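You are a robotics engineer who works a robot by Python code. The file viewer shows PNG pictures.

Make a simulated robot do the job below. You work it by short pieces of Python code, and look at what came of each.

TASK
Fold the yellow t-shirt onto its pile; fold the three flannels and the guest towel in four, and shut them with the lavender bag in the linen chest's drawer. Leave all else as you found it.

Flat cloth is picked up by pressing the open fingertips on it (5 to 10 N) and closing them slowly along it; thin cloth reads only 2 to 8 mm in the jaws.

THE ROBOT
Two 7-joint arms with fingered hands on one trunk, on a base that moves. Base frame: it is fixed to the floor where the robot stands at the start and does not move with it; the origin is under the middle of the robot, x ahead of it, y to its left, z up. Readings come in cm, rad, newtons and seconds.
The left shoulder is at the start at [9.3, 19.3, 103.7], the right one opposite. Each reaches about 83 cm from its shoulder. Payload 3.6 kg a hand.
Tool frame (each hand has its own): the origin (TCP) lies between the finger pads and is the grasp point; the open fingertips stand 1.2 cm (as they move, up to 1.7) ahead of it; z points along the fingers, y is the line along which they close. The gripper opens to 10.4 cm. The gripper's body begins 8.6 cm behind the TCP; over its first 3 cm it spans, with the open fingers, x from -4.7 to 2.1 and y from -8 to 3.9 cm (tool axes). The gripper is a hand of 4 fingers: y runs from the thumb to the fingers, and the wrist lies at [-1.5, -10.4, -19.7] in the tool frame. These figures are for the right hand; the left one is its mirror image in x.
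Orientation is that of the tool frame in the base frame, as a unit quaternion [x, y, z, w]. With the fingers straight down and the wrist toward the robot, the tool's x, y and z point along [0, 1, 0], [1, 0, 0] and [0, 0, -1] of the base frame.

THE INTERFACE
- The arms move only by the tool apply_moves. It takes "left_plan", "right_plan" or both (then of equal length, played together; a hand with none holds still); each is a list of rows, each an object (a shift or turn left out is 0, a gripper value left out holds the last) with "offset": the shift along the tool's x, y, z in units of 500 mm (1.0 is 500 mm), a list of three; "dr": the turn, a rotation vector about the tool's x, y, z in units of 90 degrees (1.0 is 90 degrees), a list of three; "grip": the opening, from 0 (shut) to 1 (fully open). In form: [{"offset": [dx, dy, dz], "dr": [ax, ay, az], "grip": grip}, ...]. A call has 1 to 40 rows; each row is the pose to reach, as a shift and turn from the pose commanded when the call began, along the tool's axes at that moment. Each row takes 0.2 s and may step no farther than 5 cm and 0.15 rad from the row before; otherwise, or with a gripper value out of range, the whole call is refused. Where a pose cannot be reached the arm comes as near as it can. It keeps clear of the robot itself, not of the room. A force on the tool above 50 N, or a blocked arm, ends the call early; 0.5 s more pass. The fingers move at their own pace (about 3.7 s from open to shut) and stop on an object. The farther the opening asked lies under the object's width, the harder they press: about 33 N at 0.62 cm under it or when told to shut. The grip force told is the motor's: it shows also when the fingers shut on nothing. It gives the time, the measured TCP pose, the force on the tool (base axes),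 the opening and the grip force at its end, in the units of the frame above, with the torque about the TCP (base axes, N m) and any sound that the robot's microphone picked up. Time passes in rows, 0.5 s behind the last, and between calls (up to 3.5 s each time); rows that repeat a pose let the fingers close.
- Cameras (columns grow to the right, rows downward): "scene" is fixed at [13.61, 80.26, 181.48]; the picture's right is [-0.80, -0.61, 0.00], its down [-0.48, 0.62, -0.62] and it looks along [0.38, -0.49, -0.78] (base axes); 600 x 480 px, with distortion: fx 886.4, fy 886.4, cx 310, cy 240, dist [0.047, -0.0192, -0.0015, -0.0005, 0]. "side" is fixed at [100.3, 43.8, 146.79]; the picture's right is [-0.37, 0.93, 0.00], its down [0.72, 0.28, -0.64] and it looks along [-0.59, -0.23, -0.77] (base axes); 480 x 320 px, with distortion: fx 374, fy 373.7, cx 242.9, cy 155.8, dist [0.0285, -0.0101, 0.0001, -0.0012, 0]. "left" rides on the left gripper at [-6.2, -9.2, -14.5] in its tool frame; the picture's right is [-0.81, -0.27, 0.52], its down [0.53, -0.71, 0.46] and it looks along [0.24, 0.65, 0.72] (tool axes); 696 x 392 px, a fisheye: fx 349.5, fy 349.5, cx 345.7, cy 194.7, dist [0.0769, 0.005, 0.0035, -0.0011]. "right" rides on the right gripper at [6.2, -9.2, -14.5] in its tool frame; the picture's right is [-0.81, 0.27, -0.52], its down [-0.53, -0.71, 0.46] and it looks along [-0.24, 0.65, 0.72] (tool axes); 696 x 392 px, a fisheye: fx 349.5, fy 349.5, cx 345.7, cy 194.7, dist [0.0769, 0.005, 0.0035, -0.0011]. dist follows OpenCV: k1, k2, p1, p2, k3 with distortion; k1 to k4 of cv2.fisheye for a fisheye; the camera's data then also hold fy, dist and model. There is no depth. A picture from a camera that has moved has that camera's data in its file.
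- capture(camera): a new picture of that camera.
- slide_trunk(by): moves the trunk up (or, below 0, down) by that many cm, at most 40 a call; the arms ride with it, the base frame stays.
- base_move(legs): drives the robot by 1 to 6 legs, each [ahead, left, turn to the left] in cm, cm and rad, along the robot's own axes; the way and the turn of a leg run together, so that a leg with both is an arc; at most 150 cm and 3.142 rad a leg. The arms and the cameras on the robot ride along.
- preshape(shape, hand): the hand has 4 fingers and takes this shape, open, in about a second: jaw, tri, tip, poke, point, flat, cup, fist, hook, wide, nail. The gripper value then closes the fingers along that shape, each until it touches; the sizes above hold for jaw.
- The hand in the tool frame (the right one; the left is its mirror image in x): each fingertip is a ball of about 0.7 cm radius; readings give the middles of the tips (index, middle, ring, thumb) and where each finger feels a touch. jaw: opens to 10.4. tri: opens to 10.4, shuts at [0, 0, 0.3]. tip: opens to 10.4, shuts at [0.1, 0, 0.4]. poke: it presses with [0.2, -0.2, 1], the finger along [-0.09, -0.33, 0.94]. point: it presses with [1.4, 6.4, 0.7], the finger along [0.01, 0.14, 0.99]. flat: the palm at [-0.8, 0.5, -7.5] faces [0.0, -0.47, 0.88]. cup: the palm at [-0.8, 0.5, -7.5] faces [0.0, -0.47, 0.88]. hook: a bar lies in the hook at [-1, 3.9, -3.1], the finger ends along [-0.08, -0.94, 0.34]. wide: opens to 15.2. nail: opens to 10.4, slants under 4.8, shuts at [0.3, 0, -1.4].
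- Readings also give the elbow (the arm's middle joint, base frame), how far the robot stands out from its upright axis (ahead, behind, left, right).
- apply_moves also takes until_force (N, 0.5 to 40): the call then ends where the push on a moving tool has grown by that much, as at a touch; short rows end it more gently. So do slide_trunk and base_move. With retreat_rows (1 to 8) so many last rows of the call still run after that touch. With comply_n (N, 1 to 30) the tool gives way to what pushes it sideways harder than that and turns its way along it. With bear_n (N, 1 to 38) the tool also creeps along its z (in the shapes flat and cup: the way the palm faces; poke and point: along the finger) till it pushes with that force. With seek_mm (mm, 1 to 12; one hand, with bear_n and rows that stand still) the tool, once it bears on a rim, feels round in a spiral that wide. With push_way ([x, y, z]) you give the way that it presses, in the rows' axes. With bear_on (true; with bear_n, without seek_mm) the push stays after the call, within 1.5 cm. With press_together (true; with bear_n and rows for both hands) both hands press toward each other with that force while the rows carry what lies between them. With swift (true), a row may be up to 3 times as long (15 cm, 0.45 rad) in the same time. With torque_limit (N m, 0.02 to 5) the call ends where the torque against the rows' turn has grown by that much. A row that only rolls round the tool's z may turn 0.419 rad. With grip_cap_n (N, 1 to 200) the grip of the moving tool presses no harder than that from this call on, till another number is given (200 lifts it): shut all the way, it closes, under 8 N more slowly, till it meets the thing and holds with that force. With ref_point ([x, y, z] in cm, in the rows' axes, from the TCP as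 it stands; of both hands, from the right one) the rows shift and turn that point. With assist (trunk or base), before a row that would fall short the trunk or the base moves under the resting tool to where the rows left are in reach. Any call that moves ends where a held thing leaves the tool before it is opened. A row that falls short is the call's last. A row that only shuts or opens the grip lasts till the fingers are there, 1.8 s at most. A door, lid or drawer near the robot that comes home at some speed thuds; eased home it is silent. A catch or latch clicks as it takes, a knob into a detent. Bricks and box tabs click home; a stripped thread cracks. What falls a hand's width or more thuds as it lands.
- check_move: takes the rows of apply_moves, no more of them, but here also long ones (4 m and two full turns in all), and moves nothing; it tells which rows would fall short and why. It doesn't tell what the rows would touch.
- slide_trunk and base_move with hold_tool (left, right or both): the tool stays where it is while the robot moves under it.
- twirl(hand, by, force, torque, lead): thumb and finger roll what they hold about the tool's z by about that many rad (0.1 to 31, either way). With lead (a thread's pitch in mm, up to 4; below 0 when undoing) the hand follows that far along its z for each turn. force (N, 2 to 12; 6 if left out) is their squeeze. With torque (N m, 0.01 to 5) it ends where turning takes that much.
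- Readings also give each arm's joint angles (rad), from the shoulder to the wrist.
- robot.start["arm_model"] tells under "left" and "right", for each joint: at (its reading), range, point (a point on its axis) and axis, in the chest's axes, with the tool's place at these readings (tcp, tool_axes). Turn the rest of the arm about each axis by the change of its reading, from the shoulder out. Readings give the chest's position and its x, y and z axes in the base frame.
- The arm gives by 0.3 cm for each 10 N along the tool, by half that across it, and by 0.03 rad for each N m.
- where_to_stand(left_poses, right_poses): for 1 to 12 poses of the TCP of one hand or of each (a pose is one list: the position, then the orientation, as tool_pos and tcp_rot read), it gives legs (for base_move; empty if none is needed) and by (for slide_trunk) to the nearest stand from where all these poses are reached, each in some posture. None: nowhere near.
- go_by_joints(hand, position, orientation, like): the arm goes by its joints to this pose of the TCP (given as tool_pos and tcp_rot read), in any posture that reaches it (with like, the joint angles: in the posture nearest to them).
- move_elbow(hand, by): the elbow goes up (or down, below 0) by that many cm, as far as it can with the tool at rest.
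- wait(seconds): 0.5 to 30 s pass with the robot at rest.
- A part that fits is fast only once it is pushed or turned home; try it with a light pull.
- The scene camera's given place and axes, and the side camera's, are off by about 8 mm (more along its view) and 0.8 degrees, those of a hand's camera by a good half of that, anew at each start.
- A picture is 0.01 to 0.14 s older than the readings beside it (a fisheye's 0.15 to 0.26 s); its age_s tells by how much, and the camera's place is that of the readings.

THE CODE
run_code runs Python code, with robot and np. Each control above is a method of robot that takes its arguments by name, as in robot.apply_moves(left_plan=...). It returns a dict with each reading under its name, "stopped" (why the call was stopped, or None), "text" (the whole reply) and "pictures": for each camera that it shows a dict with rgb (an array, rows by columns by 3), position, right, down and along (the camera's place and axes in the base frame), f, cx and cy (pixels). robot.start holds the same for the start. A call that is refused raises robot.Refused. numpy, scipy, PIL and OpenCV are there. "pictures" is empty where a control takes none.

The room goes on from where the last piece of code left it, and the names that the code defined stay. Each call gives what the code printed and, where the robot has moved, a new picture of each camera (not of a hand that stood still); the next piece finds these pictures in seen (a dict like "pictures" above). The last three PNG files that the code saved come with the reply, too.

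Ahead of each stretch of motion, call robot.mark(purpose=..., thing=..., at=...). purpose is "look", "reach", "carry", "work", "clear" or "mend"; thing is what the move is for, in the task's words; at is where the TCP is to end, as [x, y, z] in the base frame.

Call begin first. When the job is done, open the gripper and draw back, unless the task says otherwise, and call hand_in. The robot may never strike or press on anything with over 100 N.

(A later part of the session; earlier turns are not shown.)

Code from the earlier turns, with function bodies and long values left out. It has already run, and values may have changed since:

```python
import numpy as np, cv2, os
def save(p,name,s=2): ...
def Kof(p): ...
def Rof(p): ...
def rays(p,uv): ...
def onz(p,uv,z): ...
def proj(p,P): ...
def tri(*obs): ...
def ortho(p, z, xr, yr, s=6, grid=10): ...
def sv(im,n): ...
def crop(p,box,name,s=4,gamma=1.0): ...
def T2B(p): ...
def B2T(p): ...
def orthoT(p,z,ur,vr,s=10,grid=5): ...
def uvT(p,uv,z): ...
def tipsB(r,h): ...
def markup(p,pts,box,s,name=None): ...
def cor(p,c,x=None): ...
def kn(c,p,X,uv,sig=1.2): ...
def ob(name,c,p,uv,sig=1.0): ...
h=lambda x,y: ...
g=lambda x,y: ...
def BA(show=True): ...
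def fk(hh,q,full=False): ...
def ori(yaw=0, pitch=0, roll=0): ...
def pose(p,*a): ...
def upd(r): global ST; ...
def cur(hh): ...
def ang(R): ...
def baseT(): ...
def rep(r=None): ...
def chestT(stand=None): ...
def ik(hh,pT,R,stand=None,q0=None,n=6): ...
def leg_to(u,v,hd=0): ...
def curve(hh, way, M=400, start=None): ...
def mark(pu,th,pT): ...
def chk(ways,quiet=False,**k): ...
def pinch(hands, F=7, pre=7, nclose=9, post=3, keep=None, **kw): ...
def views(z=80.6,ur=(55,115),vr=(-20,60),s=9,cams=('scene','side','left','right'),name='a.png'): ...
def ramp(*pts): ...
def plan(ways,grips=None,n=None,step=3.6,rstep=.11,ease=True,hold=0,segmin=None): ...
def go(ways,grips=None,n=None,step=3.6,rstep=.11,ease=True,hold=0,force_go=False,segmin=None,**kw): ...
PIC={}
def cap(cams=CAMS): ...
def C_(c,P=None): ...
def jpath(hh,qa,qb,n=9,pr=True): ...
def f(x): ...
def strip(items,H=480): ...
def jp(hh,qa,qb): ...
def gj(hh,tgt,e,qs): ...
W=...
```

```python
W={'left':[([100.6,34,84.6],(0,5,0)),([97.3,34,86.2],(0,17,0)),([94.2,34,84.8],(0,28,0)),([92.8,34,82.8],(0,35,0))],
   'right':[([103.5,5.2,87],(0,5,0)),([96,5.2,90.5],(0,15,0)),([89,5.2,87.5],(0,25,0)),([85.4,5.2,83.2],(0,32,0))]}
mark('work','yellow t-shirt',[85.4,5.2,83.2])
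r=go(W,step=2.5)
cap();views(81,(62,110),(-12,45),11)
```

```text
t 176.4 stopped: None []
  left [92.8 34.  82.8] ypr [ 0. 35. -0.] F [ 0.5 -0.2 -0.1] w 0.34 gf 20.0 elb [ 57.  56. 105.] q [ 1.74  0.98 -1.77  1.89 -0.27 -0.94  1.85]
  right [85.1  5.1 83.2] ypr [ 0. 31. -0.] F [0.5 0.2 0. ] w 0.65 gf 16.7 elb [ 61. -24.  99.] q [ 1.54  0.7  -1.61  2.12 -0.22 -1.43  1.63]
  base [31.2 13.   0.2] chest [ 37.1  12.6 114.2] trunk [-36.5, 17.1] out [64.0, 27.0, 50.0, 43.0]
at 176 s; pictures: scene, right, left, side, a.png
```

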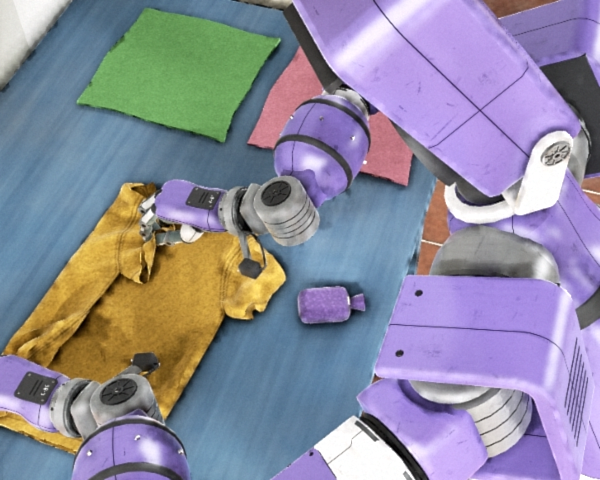

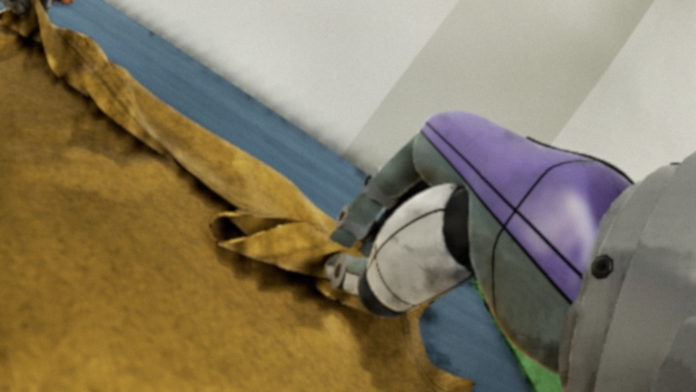

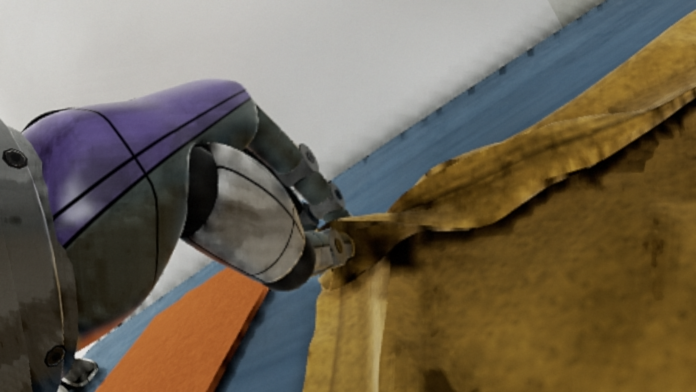

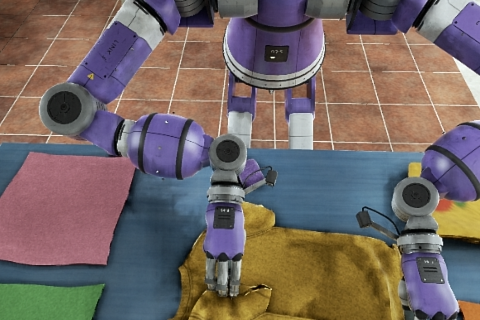

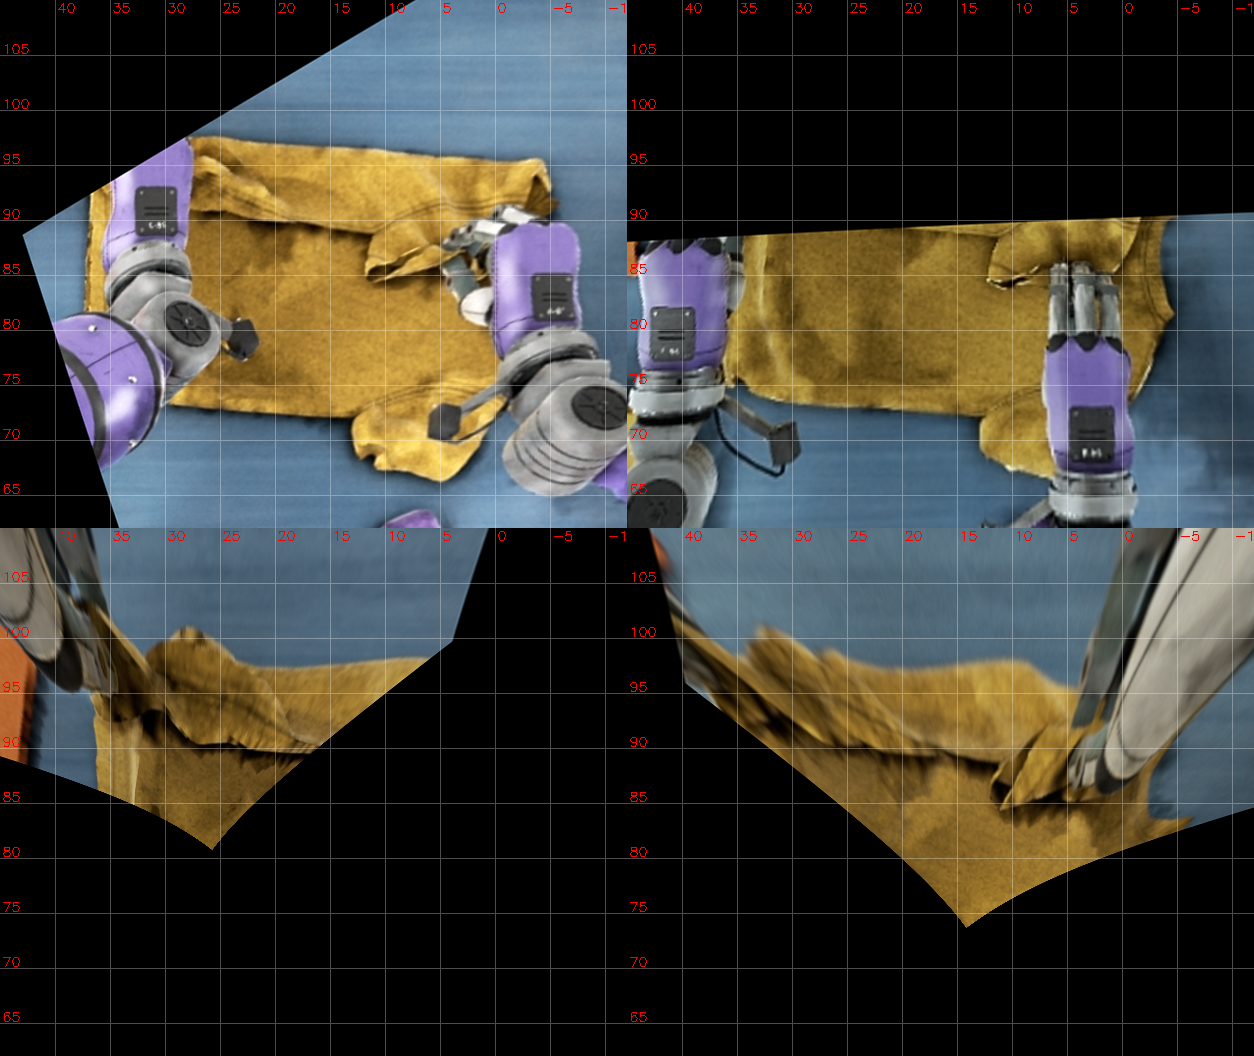

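```python
W={'left':[([91.8,34,82.9],(0,28,0)),([88.3,34,83],(0,8,0)),([86,34,89],(0,0,0))],
   'right':[([84.2,5.2,83.2],(0,25,0)),([80.3,5.2,83],(0,5,0)),([78,5.5,89.5],(0,0,0))]}
gg=ramp((0,1.1),(.8,3.0),(2,3.0),(3,3.6))
mark('clear','yellow t-shirt',[78,5.5,89.5])
r=go(W,{'left':gg,'right':gg},segmin=[4,3,0])
mark('reach','yellow t-shirt',[68,5.5,84])
r=robot.base_move(legs=[leg_to(23,15,0)]);rep(r)
cap();views(81,(60,104),(-10,42),13)
```

```text
t 179.3 stopped: None []
  left [85.9 34.  89. ] ypr [-0.  0.  0.] F [ 0.2 -0.2 -0.1] w 3.51 gf 0.2 elb [ 57.  57. 114.] q [ 2.19  1.03 -1.82  2.01  0.92 -1.07  1.18]
  right [78.   5.4 89.4] ypr [0. 0. 0.] F [ 0.5  0.2 -0.1] w 3.59 gf 0.1 elb [ 63. -25. 105.] q [ 1.78  0.7  -1.37  2.27  0.71 -1.66  1.44]
  base [31.2 13.   0.2] chest [ 37.1  12.6 114.2] trunk [-36.5, 17.1] out [61.0, 27.0, 52.0, 44.0]
t 180.7 stopped: None []
  left [77.9 35.9 89. ] ypr [-0.  0.  0.] F [ 0.1 -0.1  0.3] w 3.51 gf 0.1 elb [ 49.  59. 114.] q [ 2.19  1.03 -1.82  2.01  0.92 -1.07  1.18]
  right [69.8  7.4 89.5] ypr [-0.  1. -0.] F [ 0.3  0.1 -0.1] w 3.59 gf 0.0 elb [ 55. -22. 105.] q [ 1.78  0.7  -1.37  2.27  0.71 -1.66  1.45]
  base [22.6 14.5 -0.1] chest [ 28.9  14.7 114.2] trunk [-36.5, 17.1] out [61.0, 27.0, 52.0, 44.0]
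at 181 s; pictures: scene, right, left, side, a.png
```

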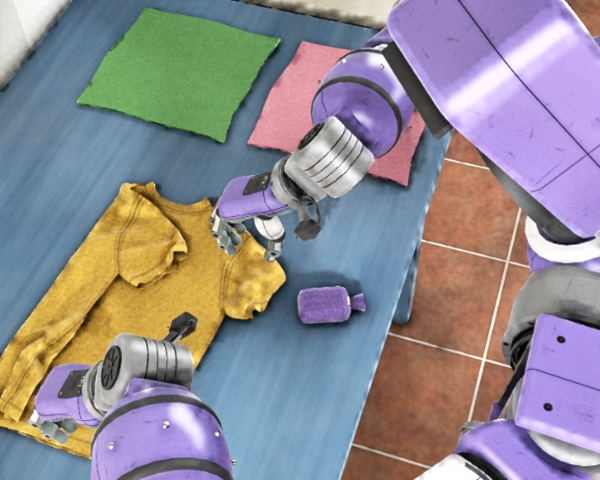

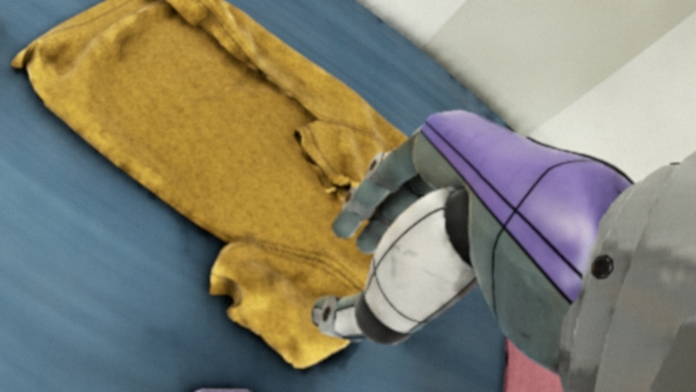

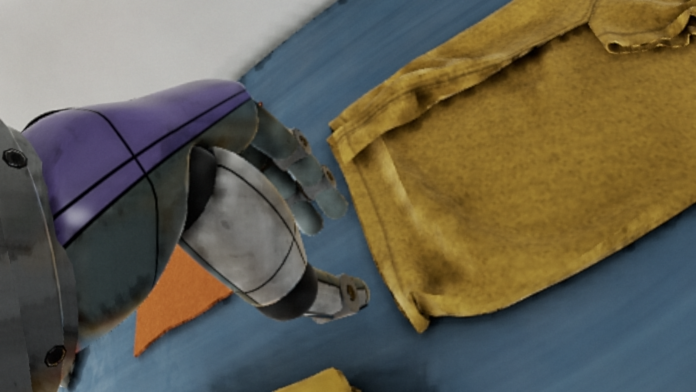

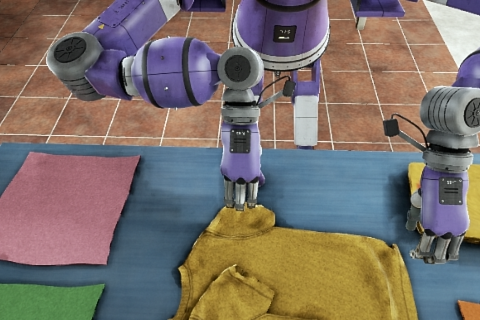

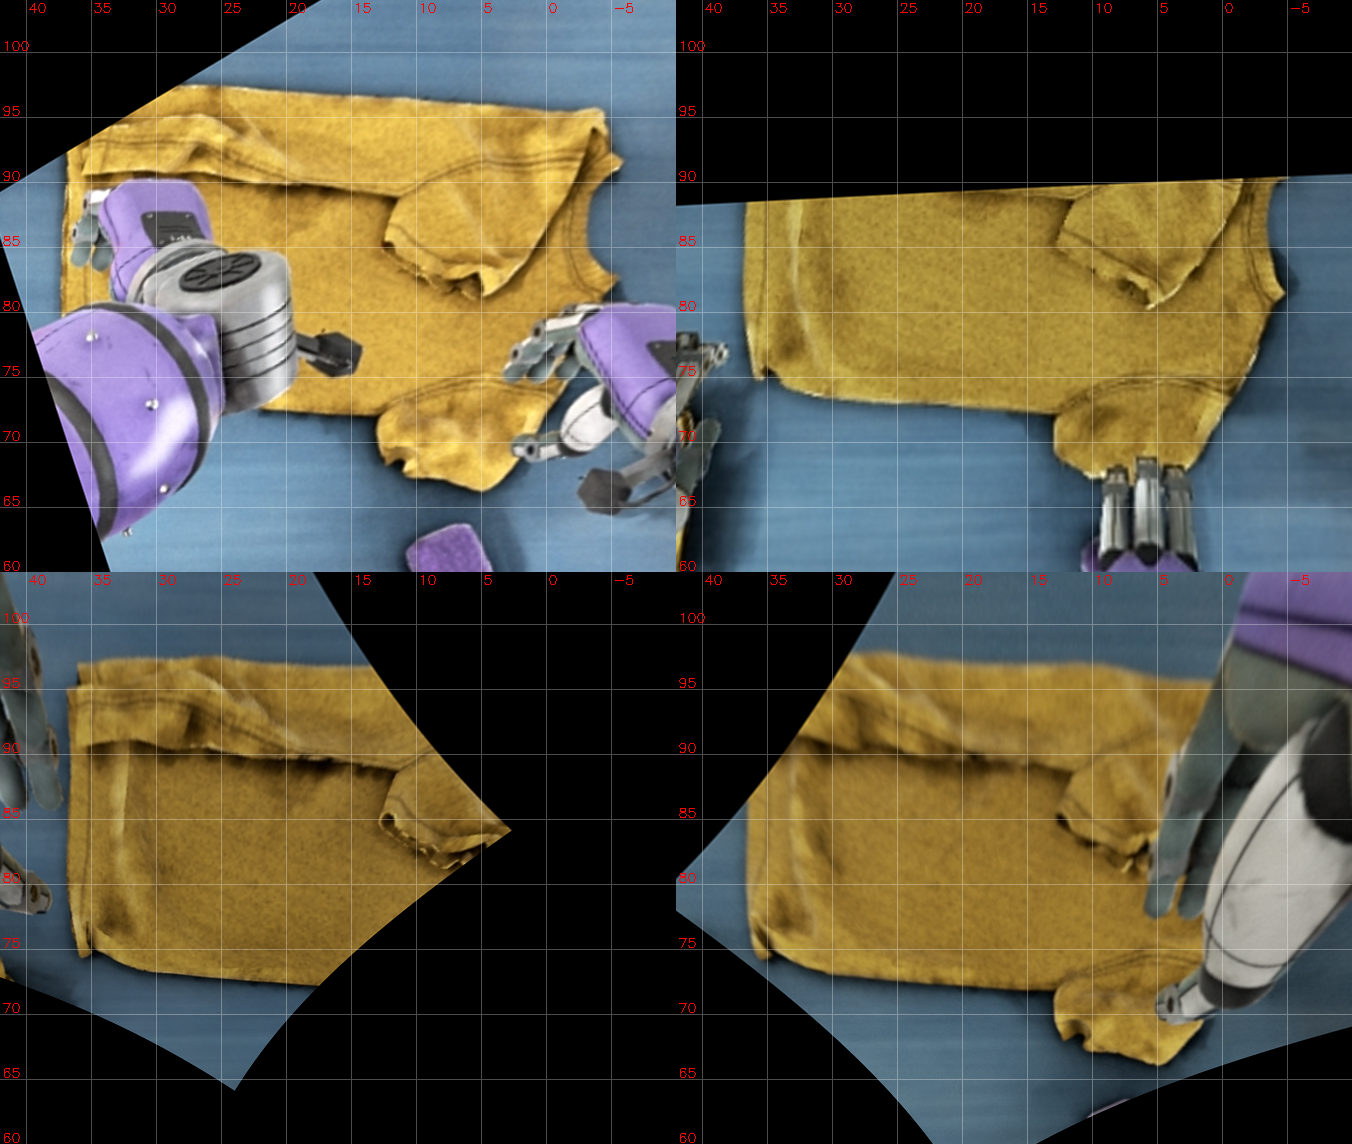

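```python
W={'left':[([75.6,33.3,85.5],(0,2,0)),([75.3,33,82.4],(0,3,0))],'right':[([69,4.8,85.5],(0,1,0)),([68.7,4.4,82.4],(0,2,0))]}
r=go(W,{'left':3.4,'right':3.5},n=5)
mark('work','yellow t-shirt',[69.7,4.4,81.2])
r=pinch(['left','right'],F=8,pre=6,nclose=9,post=2,keep={'left':.7,'right':.7},grip_cap_n=16)
cap()
sv(strip([(PIC['left'],(220,130,560,392)),(PIC['right'],(136,130,476,392))],560),'b.png')
```

```text
t 182.1 stopped: None []
  left [75.3 33.  82.4] ypr [-0.  3.  0.] F [ 0.2 -0.1  0. ] w 3.46 gf 0.0 elb [ 50.  58. 111.] q [ 2.02  0.98 -1.87  2.09  0.61 -1.08  1.44]
  right [68.7  4.3 82.4] ypr [ 0.  2. -0.] F [0.3 0.3 0.1] w 3.59 gf 0.1 elb [ 51. -25. 102.] q [ 1.62  0.82 -1.48  2.29  0.47 -1.51  1.47]
  base [22.6 14.5 -0.1] chest [ 28.9  14.6 114.2] trunk [-36.5, 17.1] out [58.0, 27.0, 51.0, 46.0]
t 186.0 stopped: None []
  left [76.4 32.9 81.2] ypr [-0.  3. -0.] F [-0.9  1.   8. ] w 0.86 gf 16.0 elb [ 51.  58. 110.] q [ 1.98  0.96 -1.86  2.03  0.58 -1.04  1.44]
  right [69.8  4.5 81.2] ypr [0. 2. 0.] F [-1.5 -0.3  7.9] w 1.04 gf 15.9 elb [ 51. -25. 102.] q [ 1.6   0.8  -1.48  2.23  0.44 -1.46  1.45]
  base [22.6 14.5 -0.1] chest [ 28.8  14.6 114.2] trunk [-36.5, 17.1] out [58.0, 27.0, 50.0, 46.0]
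at 186 s; pictures: scene, right, left, side, b.png
```

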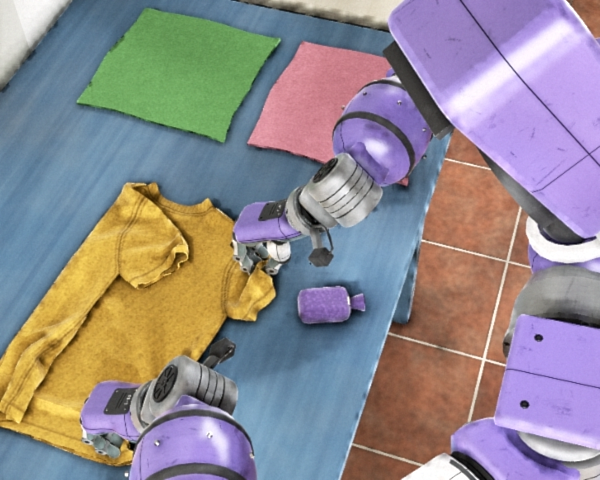

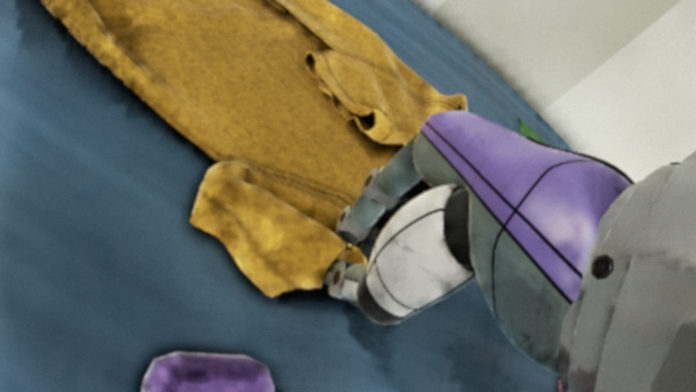

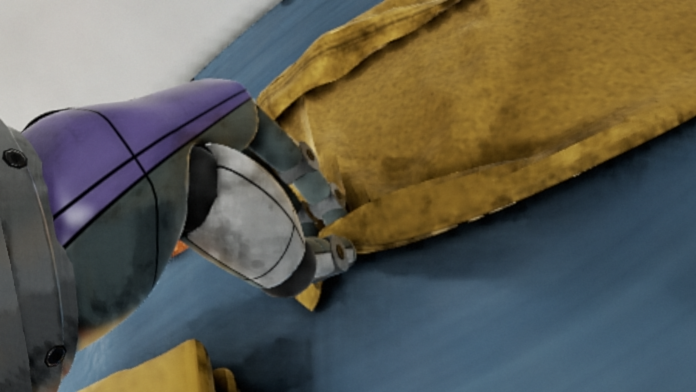

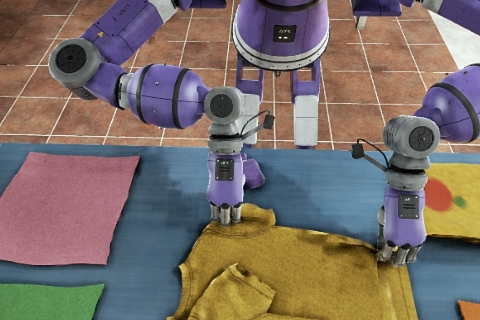

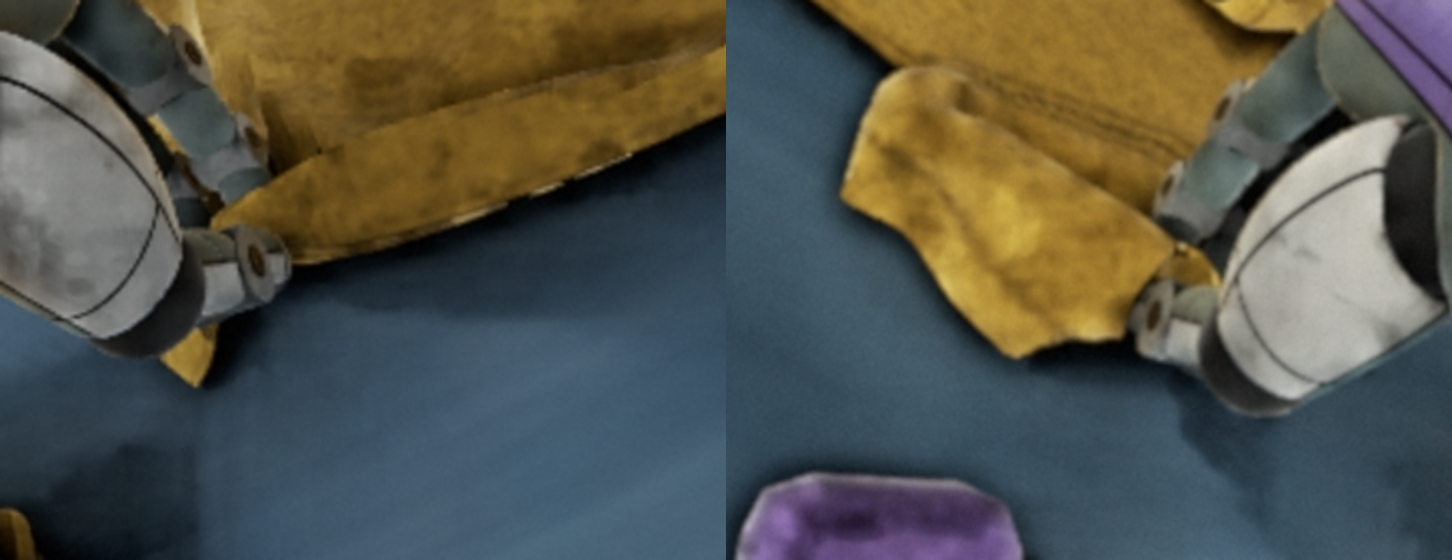

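```python
W={'left':[([77,32.9,83.6],(0,-2,0)),([79.4,32.9,85.2],(0,-14,0)),([82,32.9,84.5],(0,-26,0)),([83.2,32.9,82.9],(0,-35,0))],
   'right':[([72,4.5,86],(0,-2,0)),([78,4.5,88.6],(0,-12,0)),([83.2,4.5,86.5],(0,-22,0)),([85.6,4.5,83.8],(0,-28,0))]}
mark('work','yellow t-shirt',[85.6,4.5,83.8])
r=go(W,step=2.5)
cap();views(81,(64,104),(-10,42),13)
```

```text
t 188.8 stopped: None []
  left [83.2 32.9 82.8] ypr [  0. -35.  -0.] F [0.2 0.  0.2] w 0.49 gf 15.6 elb [ 60.  45. 110.] q [ 2.03  0.46 -1.73  0.95  1.61 -1.35  0.5 ]
  right [85.6  4.4 83.6] ypr [ -0. -28.  -0.] F [0.2 0.3 0. ] w 0.73 gf 16.3 elb [ 61. -11. 107.] q [ 1.87  0.3  -1.31  0.94  1.19 -1.46  0.61]
  base [22.6 14.5 -0.1] chest [ 28.9  14.6 114.2] trunk [-36.5, 17.1] out [70.0, 27.0, 37.0, 33.0]
at 189 s; pictures: scene, right, left, side, a.png
```

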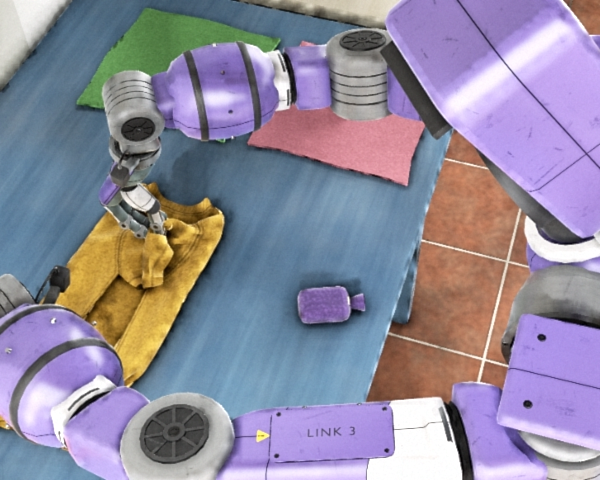

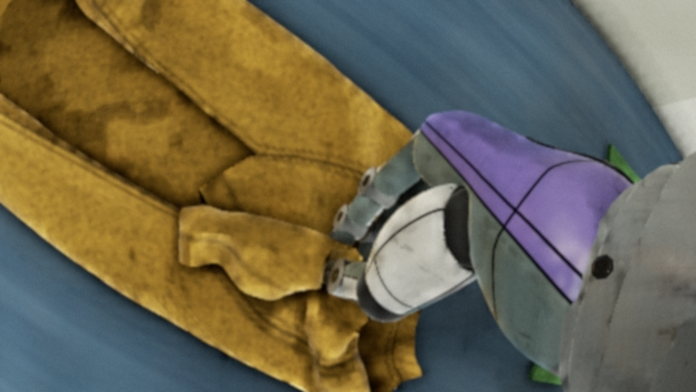

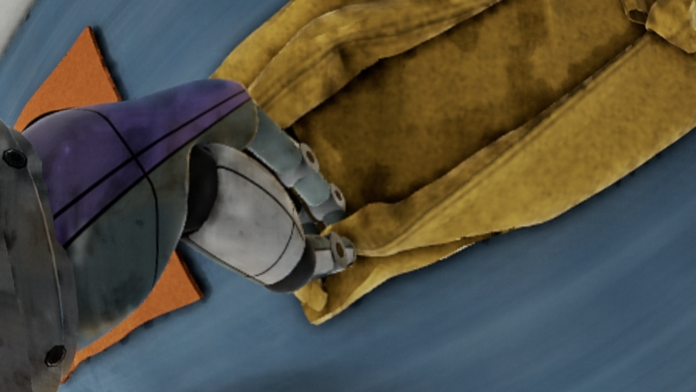

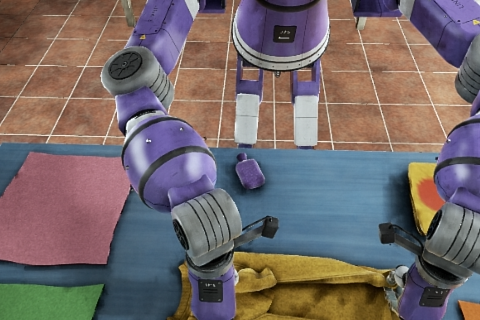

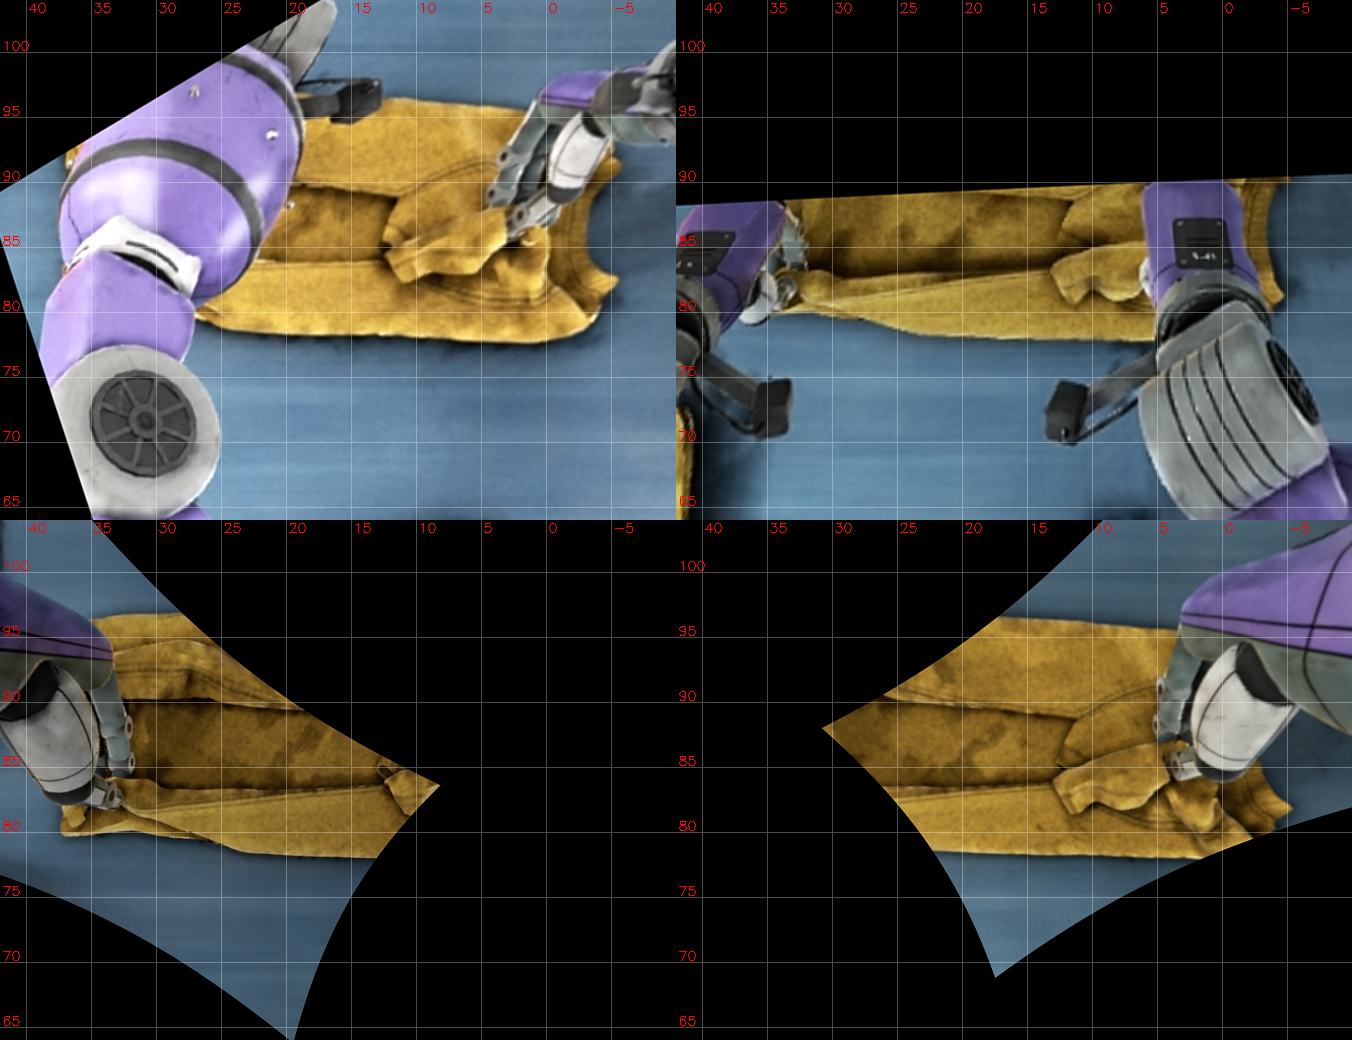

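```python
W={'left':[([84.4,32.9,82.9],(0,-26,0)),([88,32.9,82.9],(0,-6,0)),([90,32.9,83.3],(0,0,0)),([90,33,90],(-15,0,0))],
   'right':[([86.8,4.6,83.6],(0,-20,0)),([90.5,4.8,83.3],(0,-2,0)),([93.5,5,83.4],(0,5,0)),([91,8,90],(15,5,0))]}
gg=ramp((0,1.2),(.8,3.0))
mark('clear','yellow t-shirt',[90,33,90])
r=go(W,{'left':gg,'right':gg},segmin=[4,3,1,0])
cap();views(81,(68,104),(-10,42),13)
```

```text
t 191.9 stopped: None []
  left [90. 33. 90.] ypr [-15.  -0.  -0.] F [0.2 0.2 0.1] w 3.09 gf 0.0 elb [ 56.  52. 114.] q [ 2.15  0.72 -1.76  1.38  1.33 -0.84  0.52]
  right [91.1  8.  90.1] ypr [15.  5.  0.] F [0.3 0.1 0. ] w 2.99 gf 0.0 elb [ 59. -17. 108.] q [ 1.89  0.49 -1.36  1.38  0.91 -1.04  0.72]
  base [22.6 14.5 -0.1] chest [ 28.9  14.6 114.2] trunk [-36.5, 17.1] out [74.0, 27.0, 45.0, 39.0]
at 192 s; pictures: scene, right, left, side, a.png
```

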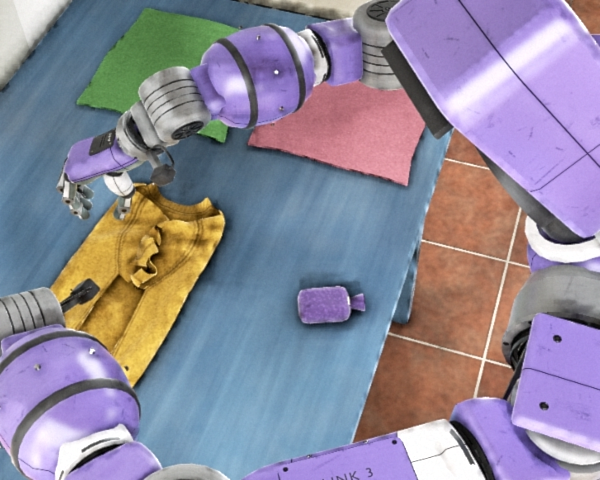

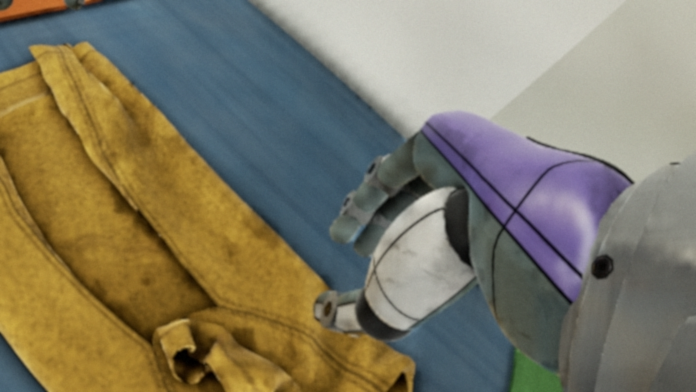

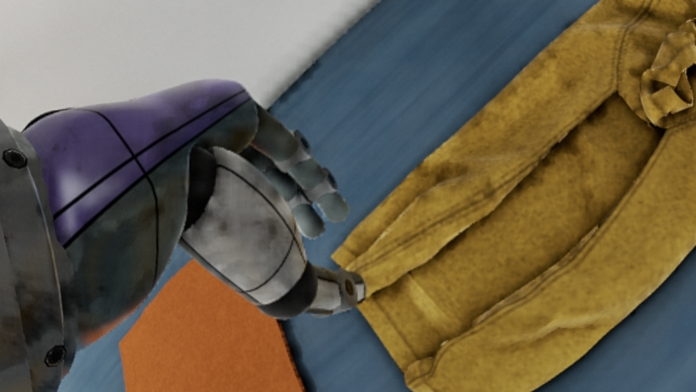

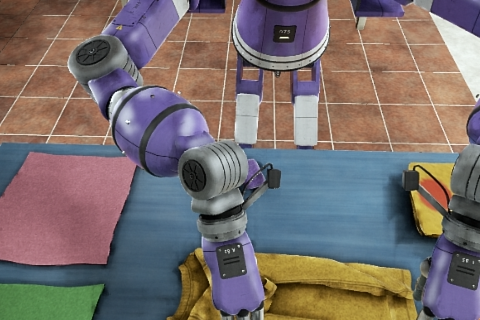

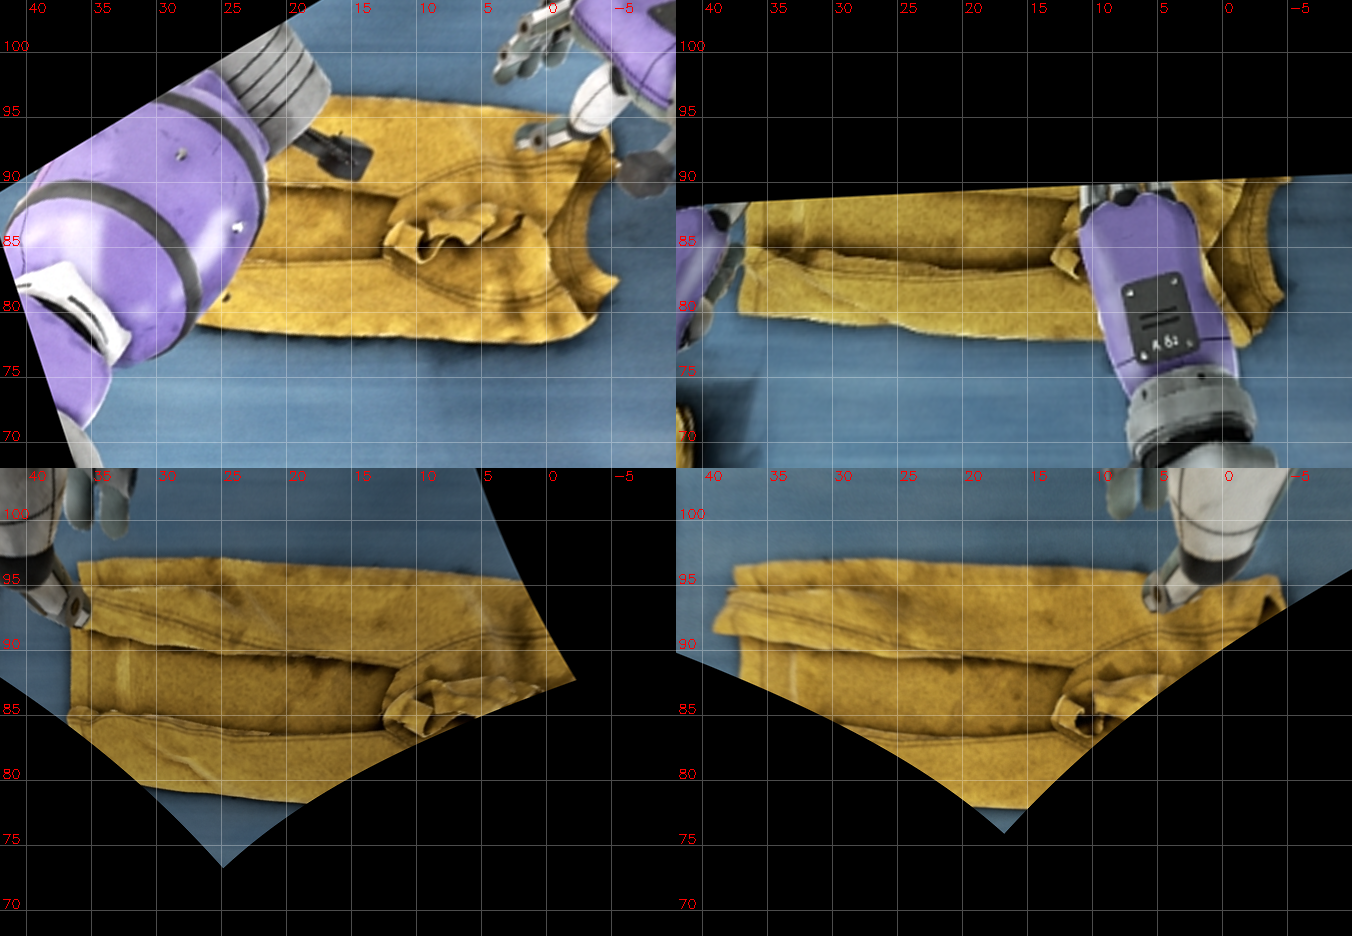

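```python
mark('reach','yellow t-shirt',[94,35.5,84])
r=robot.base_move(legs=[leg_to(33,9,0)]);rep(r)
W={'left':[([96,34,89],(-60,2,0)),([94,35.4,84],(-88,3,0))],'right':[([86,24,92],(62,3,0)),([81.8,35.7,84],(88,0,0))]}
W2={'left':W['left']+[([94,35,81.2],(-88,3,0)),([93.3,16,96],(-84,-5,0)),([92.4,-0.5,84],(-80,-15,0))],'right':W['right']+[([81.8,35,81.2],(88,0,0)),([81,16,96],(88,15,0)),([80.2,-0.5,84],(88,30,0))]}
print(chk(W),chk(W2,step=4.7,rstep=.14))
```

```text
t 193.6 stopped: None []
  left [100.5  27.6  90. ] ypr [-15.  -0.  -0.] F [ 0.2 -0.1  0.1] w 3.09 gf 0.0 elb [ 66.  47. 114.] q [ 2.15  0.72 -1.76  1.38  1.33 -0.84  0.53]
  right [101.5   2.5  90. ] ypr [15.  5.  0.] F [0.3 0.2 0.2] w 2.99 gf 0.0 elb [ 69. -22. 108.] q [ 1.89  0.49 -1.36  1.38  0.91 -1.04  0.72]
  base [33.7  8.8  0.2] chest [ 39.4   9.1 114.2] trunk [-36.5, 17.1] out [74.0, 27.0, 45.0, 39.0]
14 rows: ['every row is in reach']
26 rows: ['every row is in reach']
True True
at 194 s; pictures: scene, right, left, side
```

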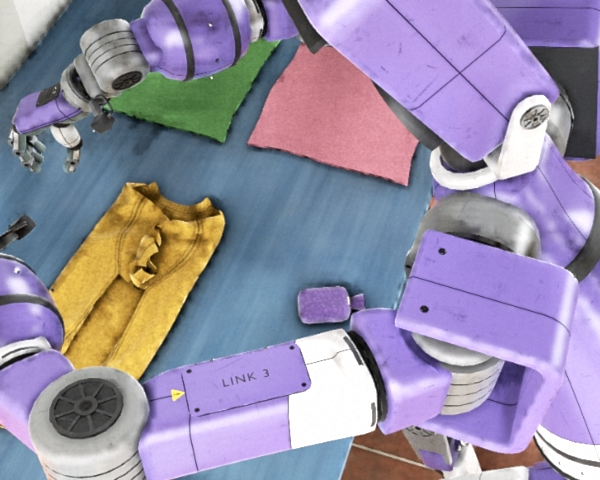

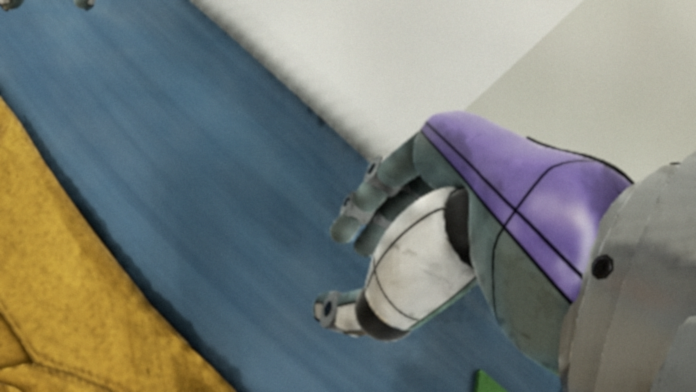

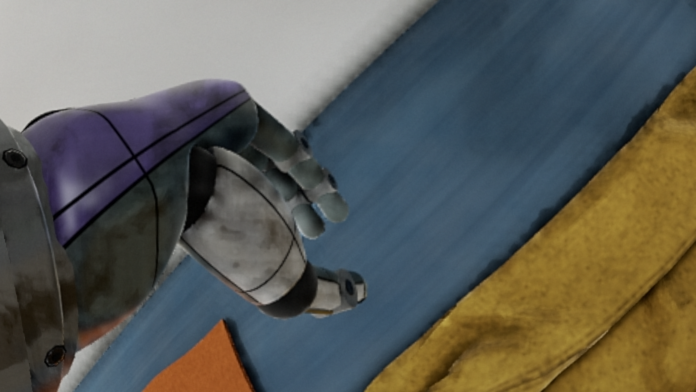

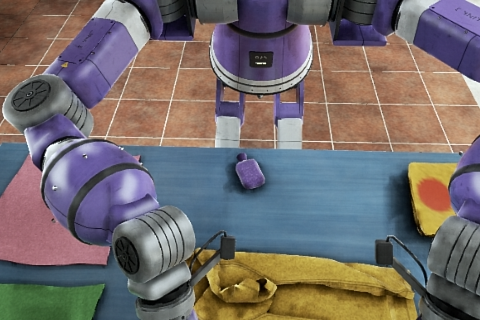

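```python
cap()
sv(strip([(PIC['scene'],(90,170,240,320)),(PIC['side'],(190,240,300,320))],600),'b.png')
sv(np.hstack([orthoT(C_(c),z,(74,98),(-8,20),14) for z in(81,83.5) for c in('scene','side')]),'a.png')
```

```text
at 194 s; pictures: b.png, a.png
```

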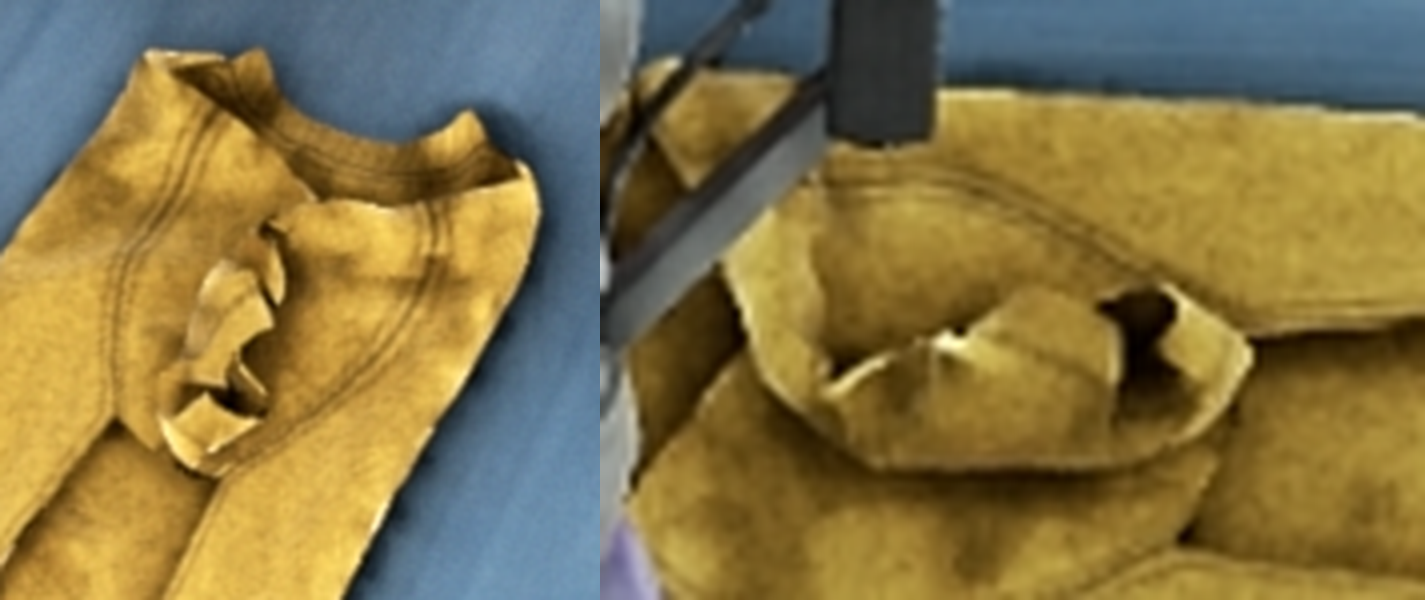

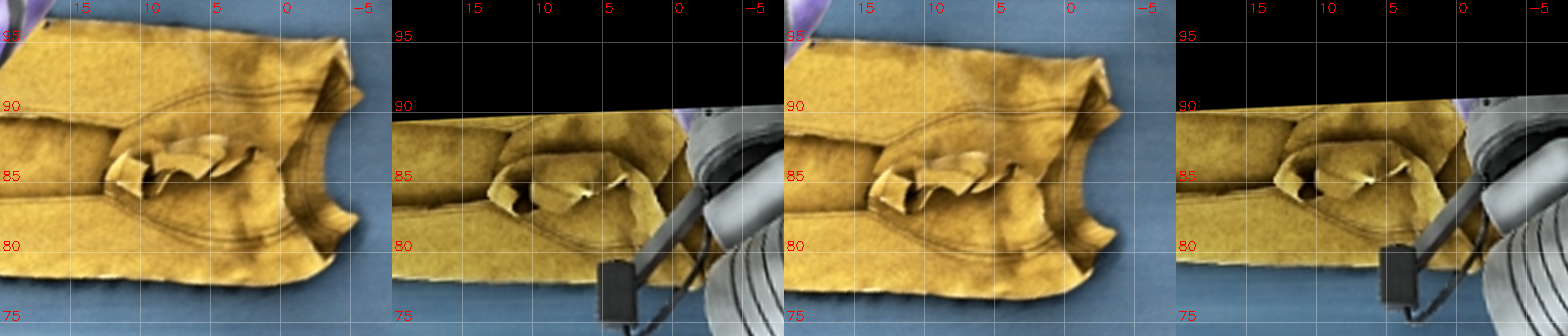

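```python
W={'left':[([98.5,30,90],(-30,0,0)),([97.5,31.5,90],(-45,0,0)),([96.5,33,89.5],(-60,1,0)),([95,34.5,88],(-76,2,0)),([94,35.4,84],(-88,3,0))],
   'right':[([83,7,89],(65,0,0)),([80,8.6,83.5],(85,0,0)),([91.5,8.8,83.2],(88,0,0)),([86,24,88.5],(88,0,0)),([81.8,35.7,84],(88,0,0))]}
mark('work','yellow t-shirt',[81.8,35.7,84])
r=go(W,{'left':3.4,'right':3.4},segmin=[0,3,5,0,0])
cap();views(81,(72,104),(-8,44),13)
```

```text
t 199.4 stopped: None []
  left [94.1 35.4 84. ] ypr [-88.   3.   0.] F [ 0.4 -0.1  0.2] w 3.48 gf 0.0 elb [ 66.  46. 108.] q [ 1.87  0.68 -1.43  0.76  2.16 -1.4  -1.58]
  right [81.9 35.7 84. ] ypr [88. -0.  0.] F [0.4 0.2 0.1] w 3.33 gf 0.1 elb [ 70.  -1. 106.] q [ 1.85 -0.22 -1.5   0.98  1.54 -0.93 -0.42]
  base [33.8  8.8  0.2] chest [ 39.4   9.1 114.2] trunk [-36.5, 17.1] out [66.0, 27.0, 47.0, 26.0]
at 199 s; pictures: scene, right, left, side, a.png
```

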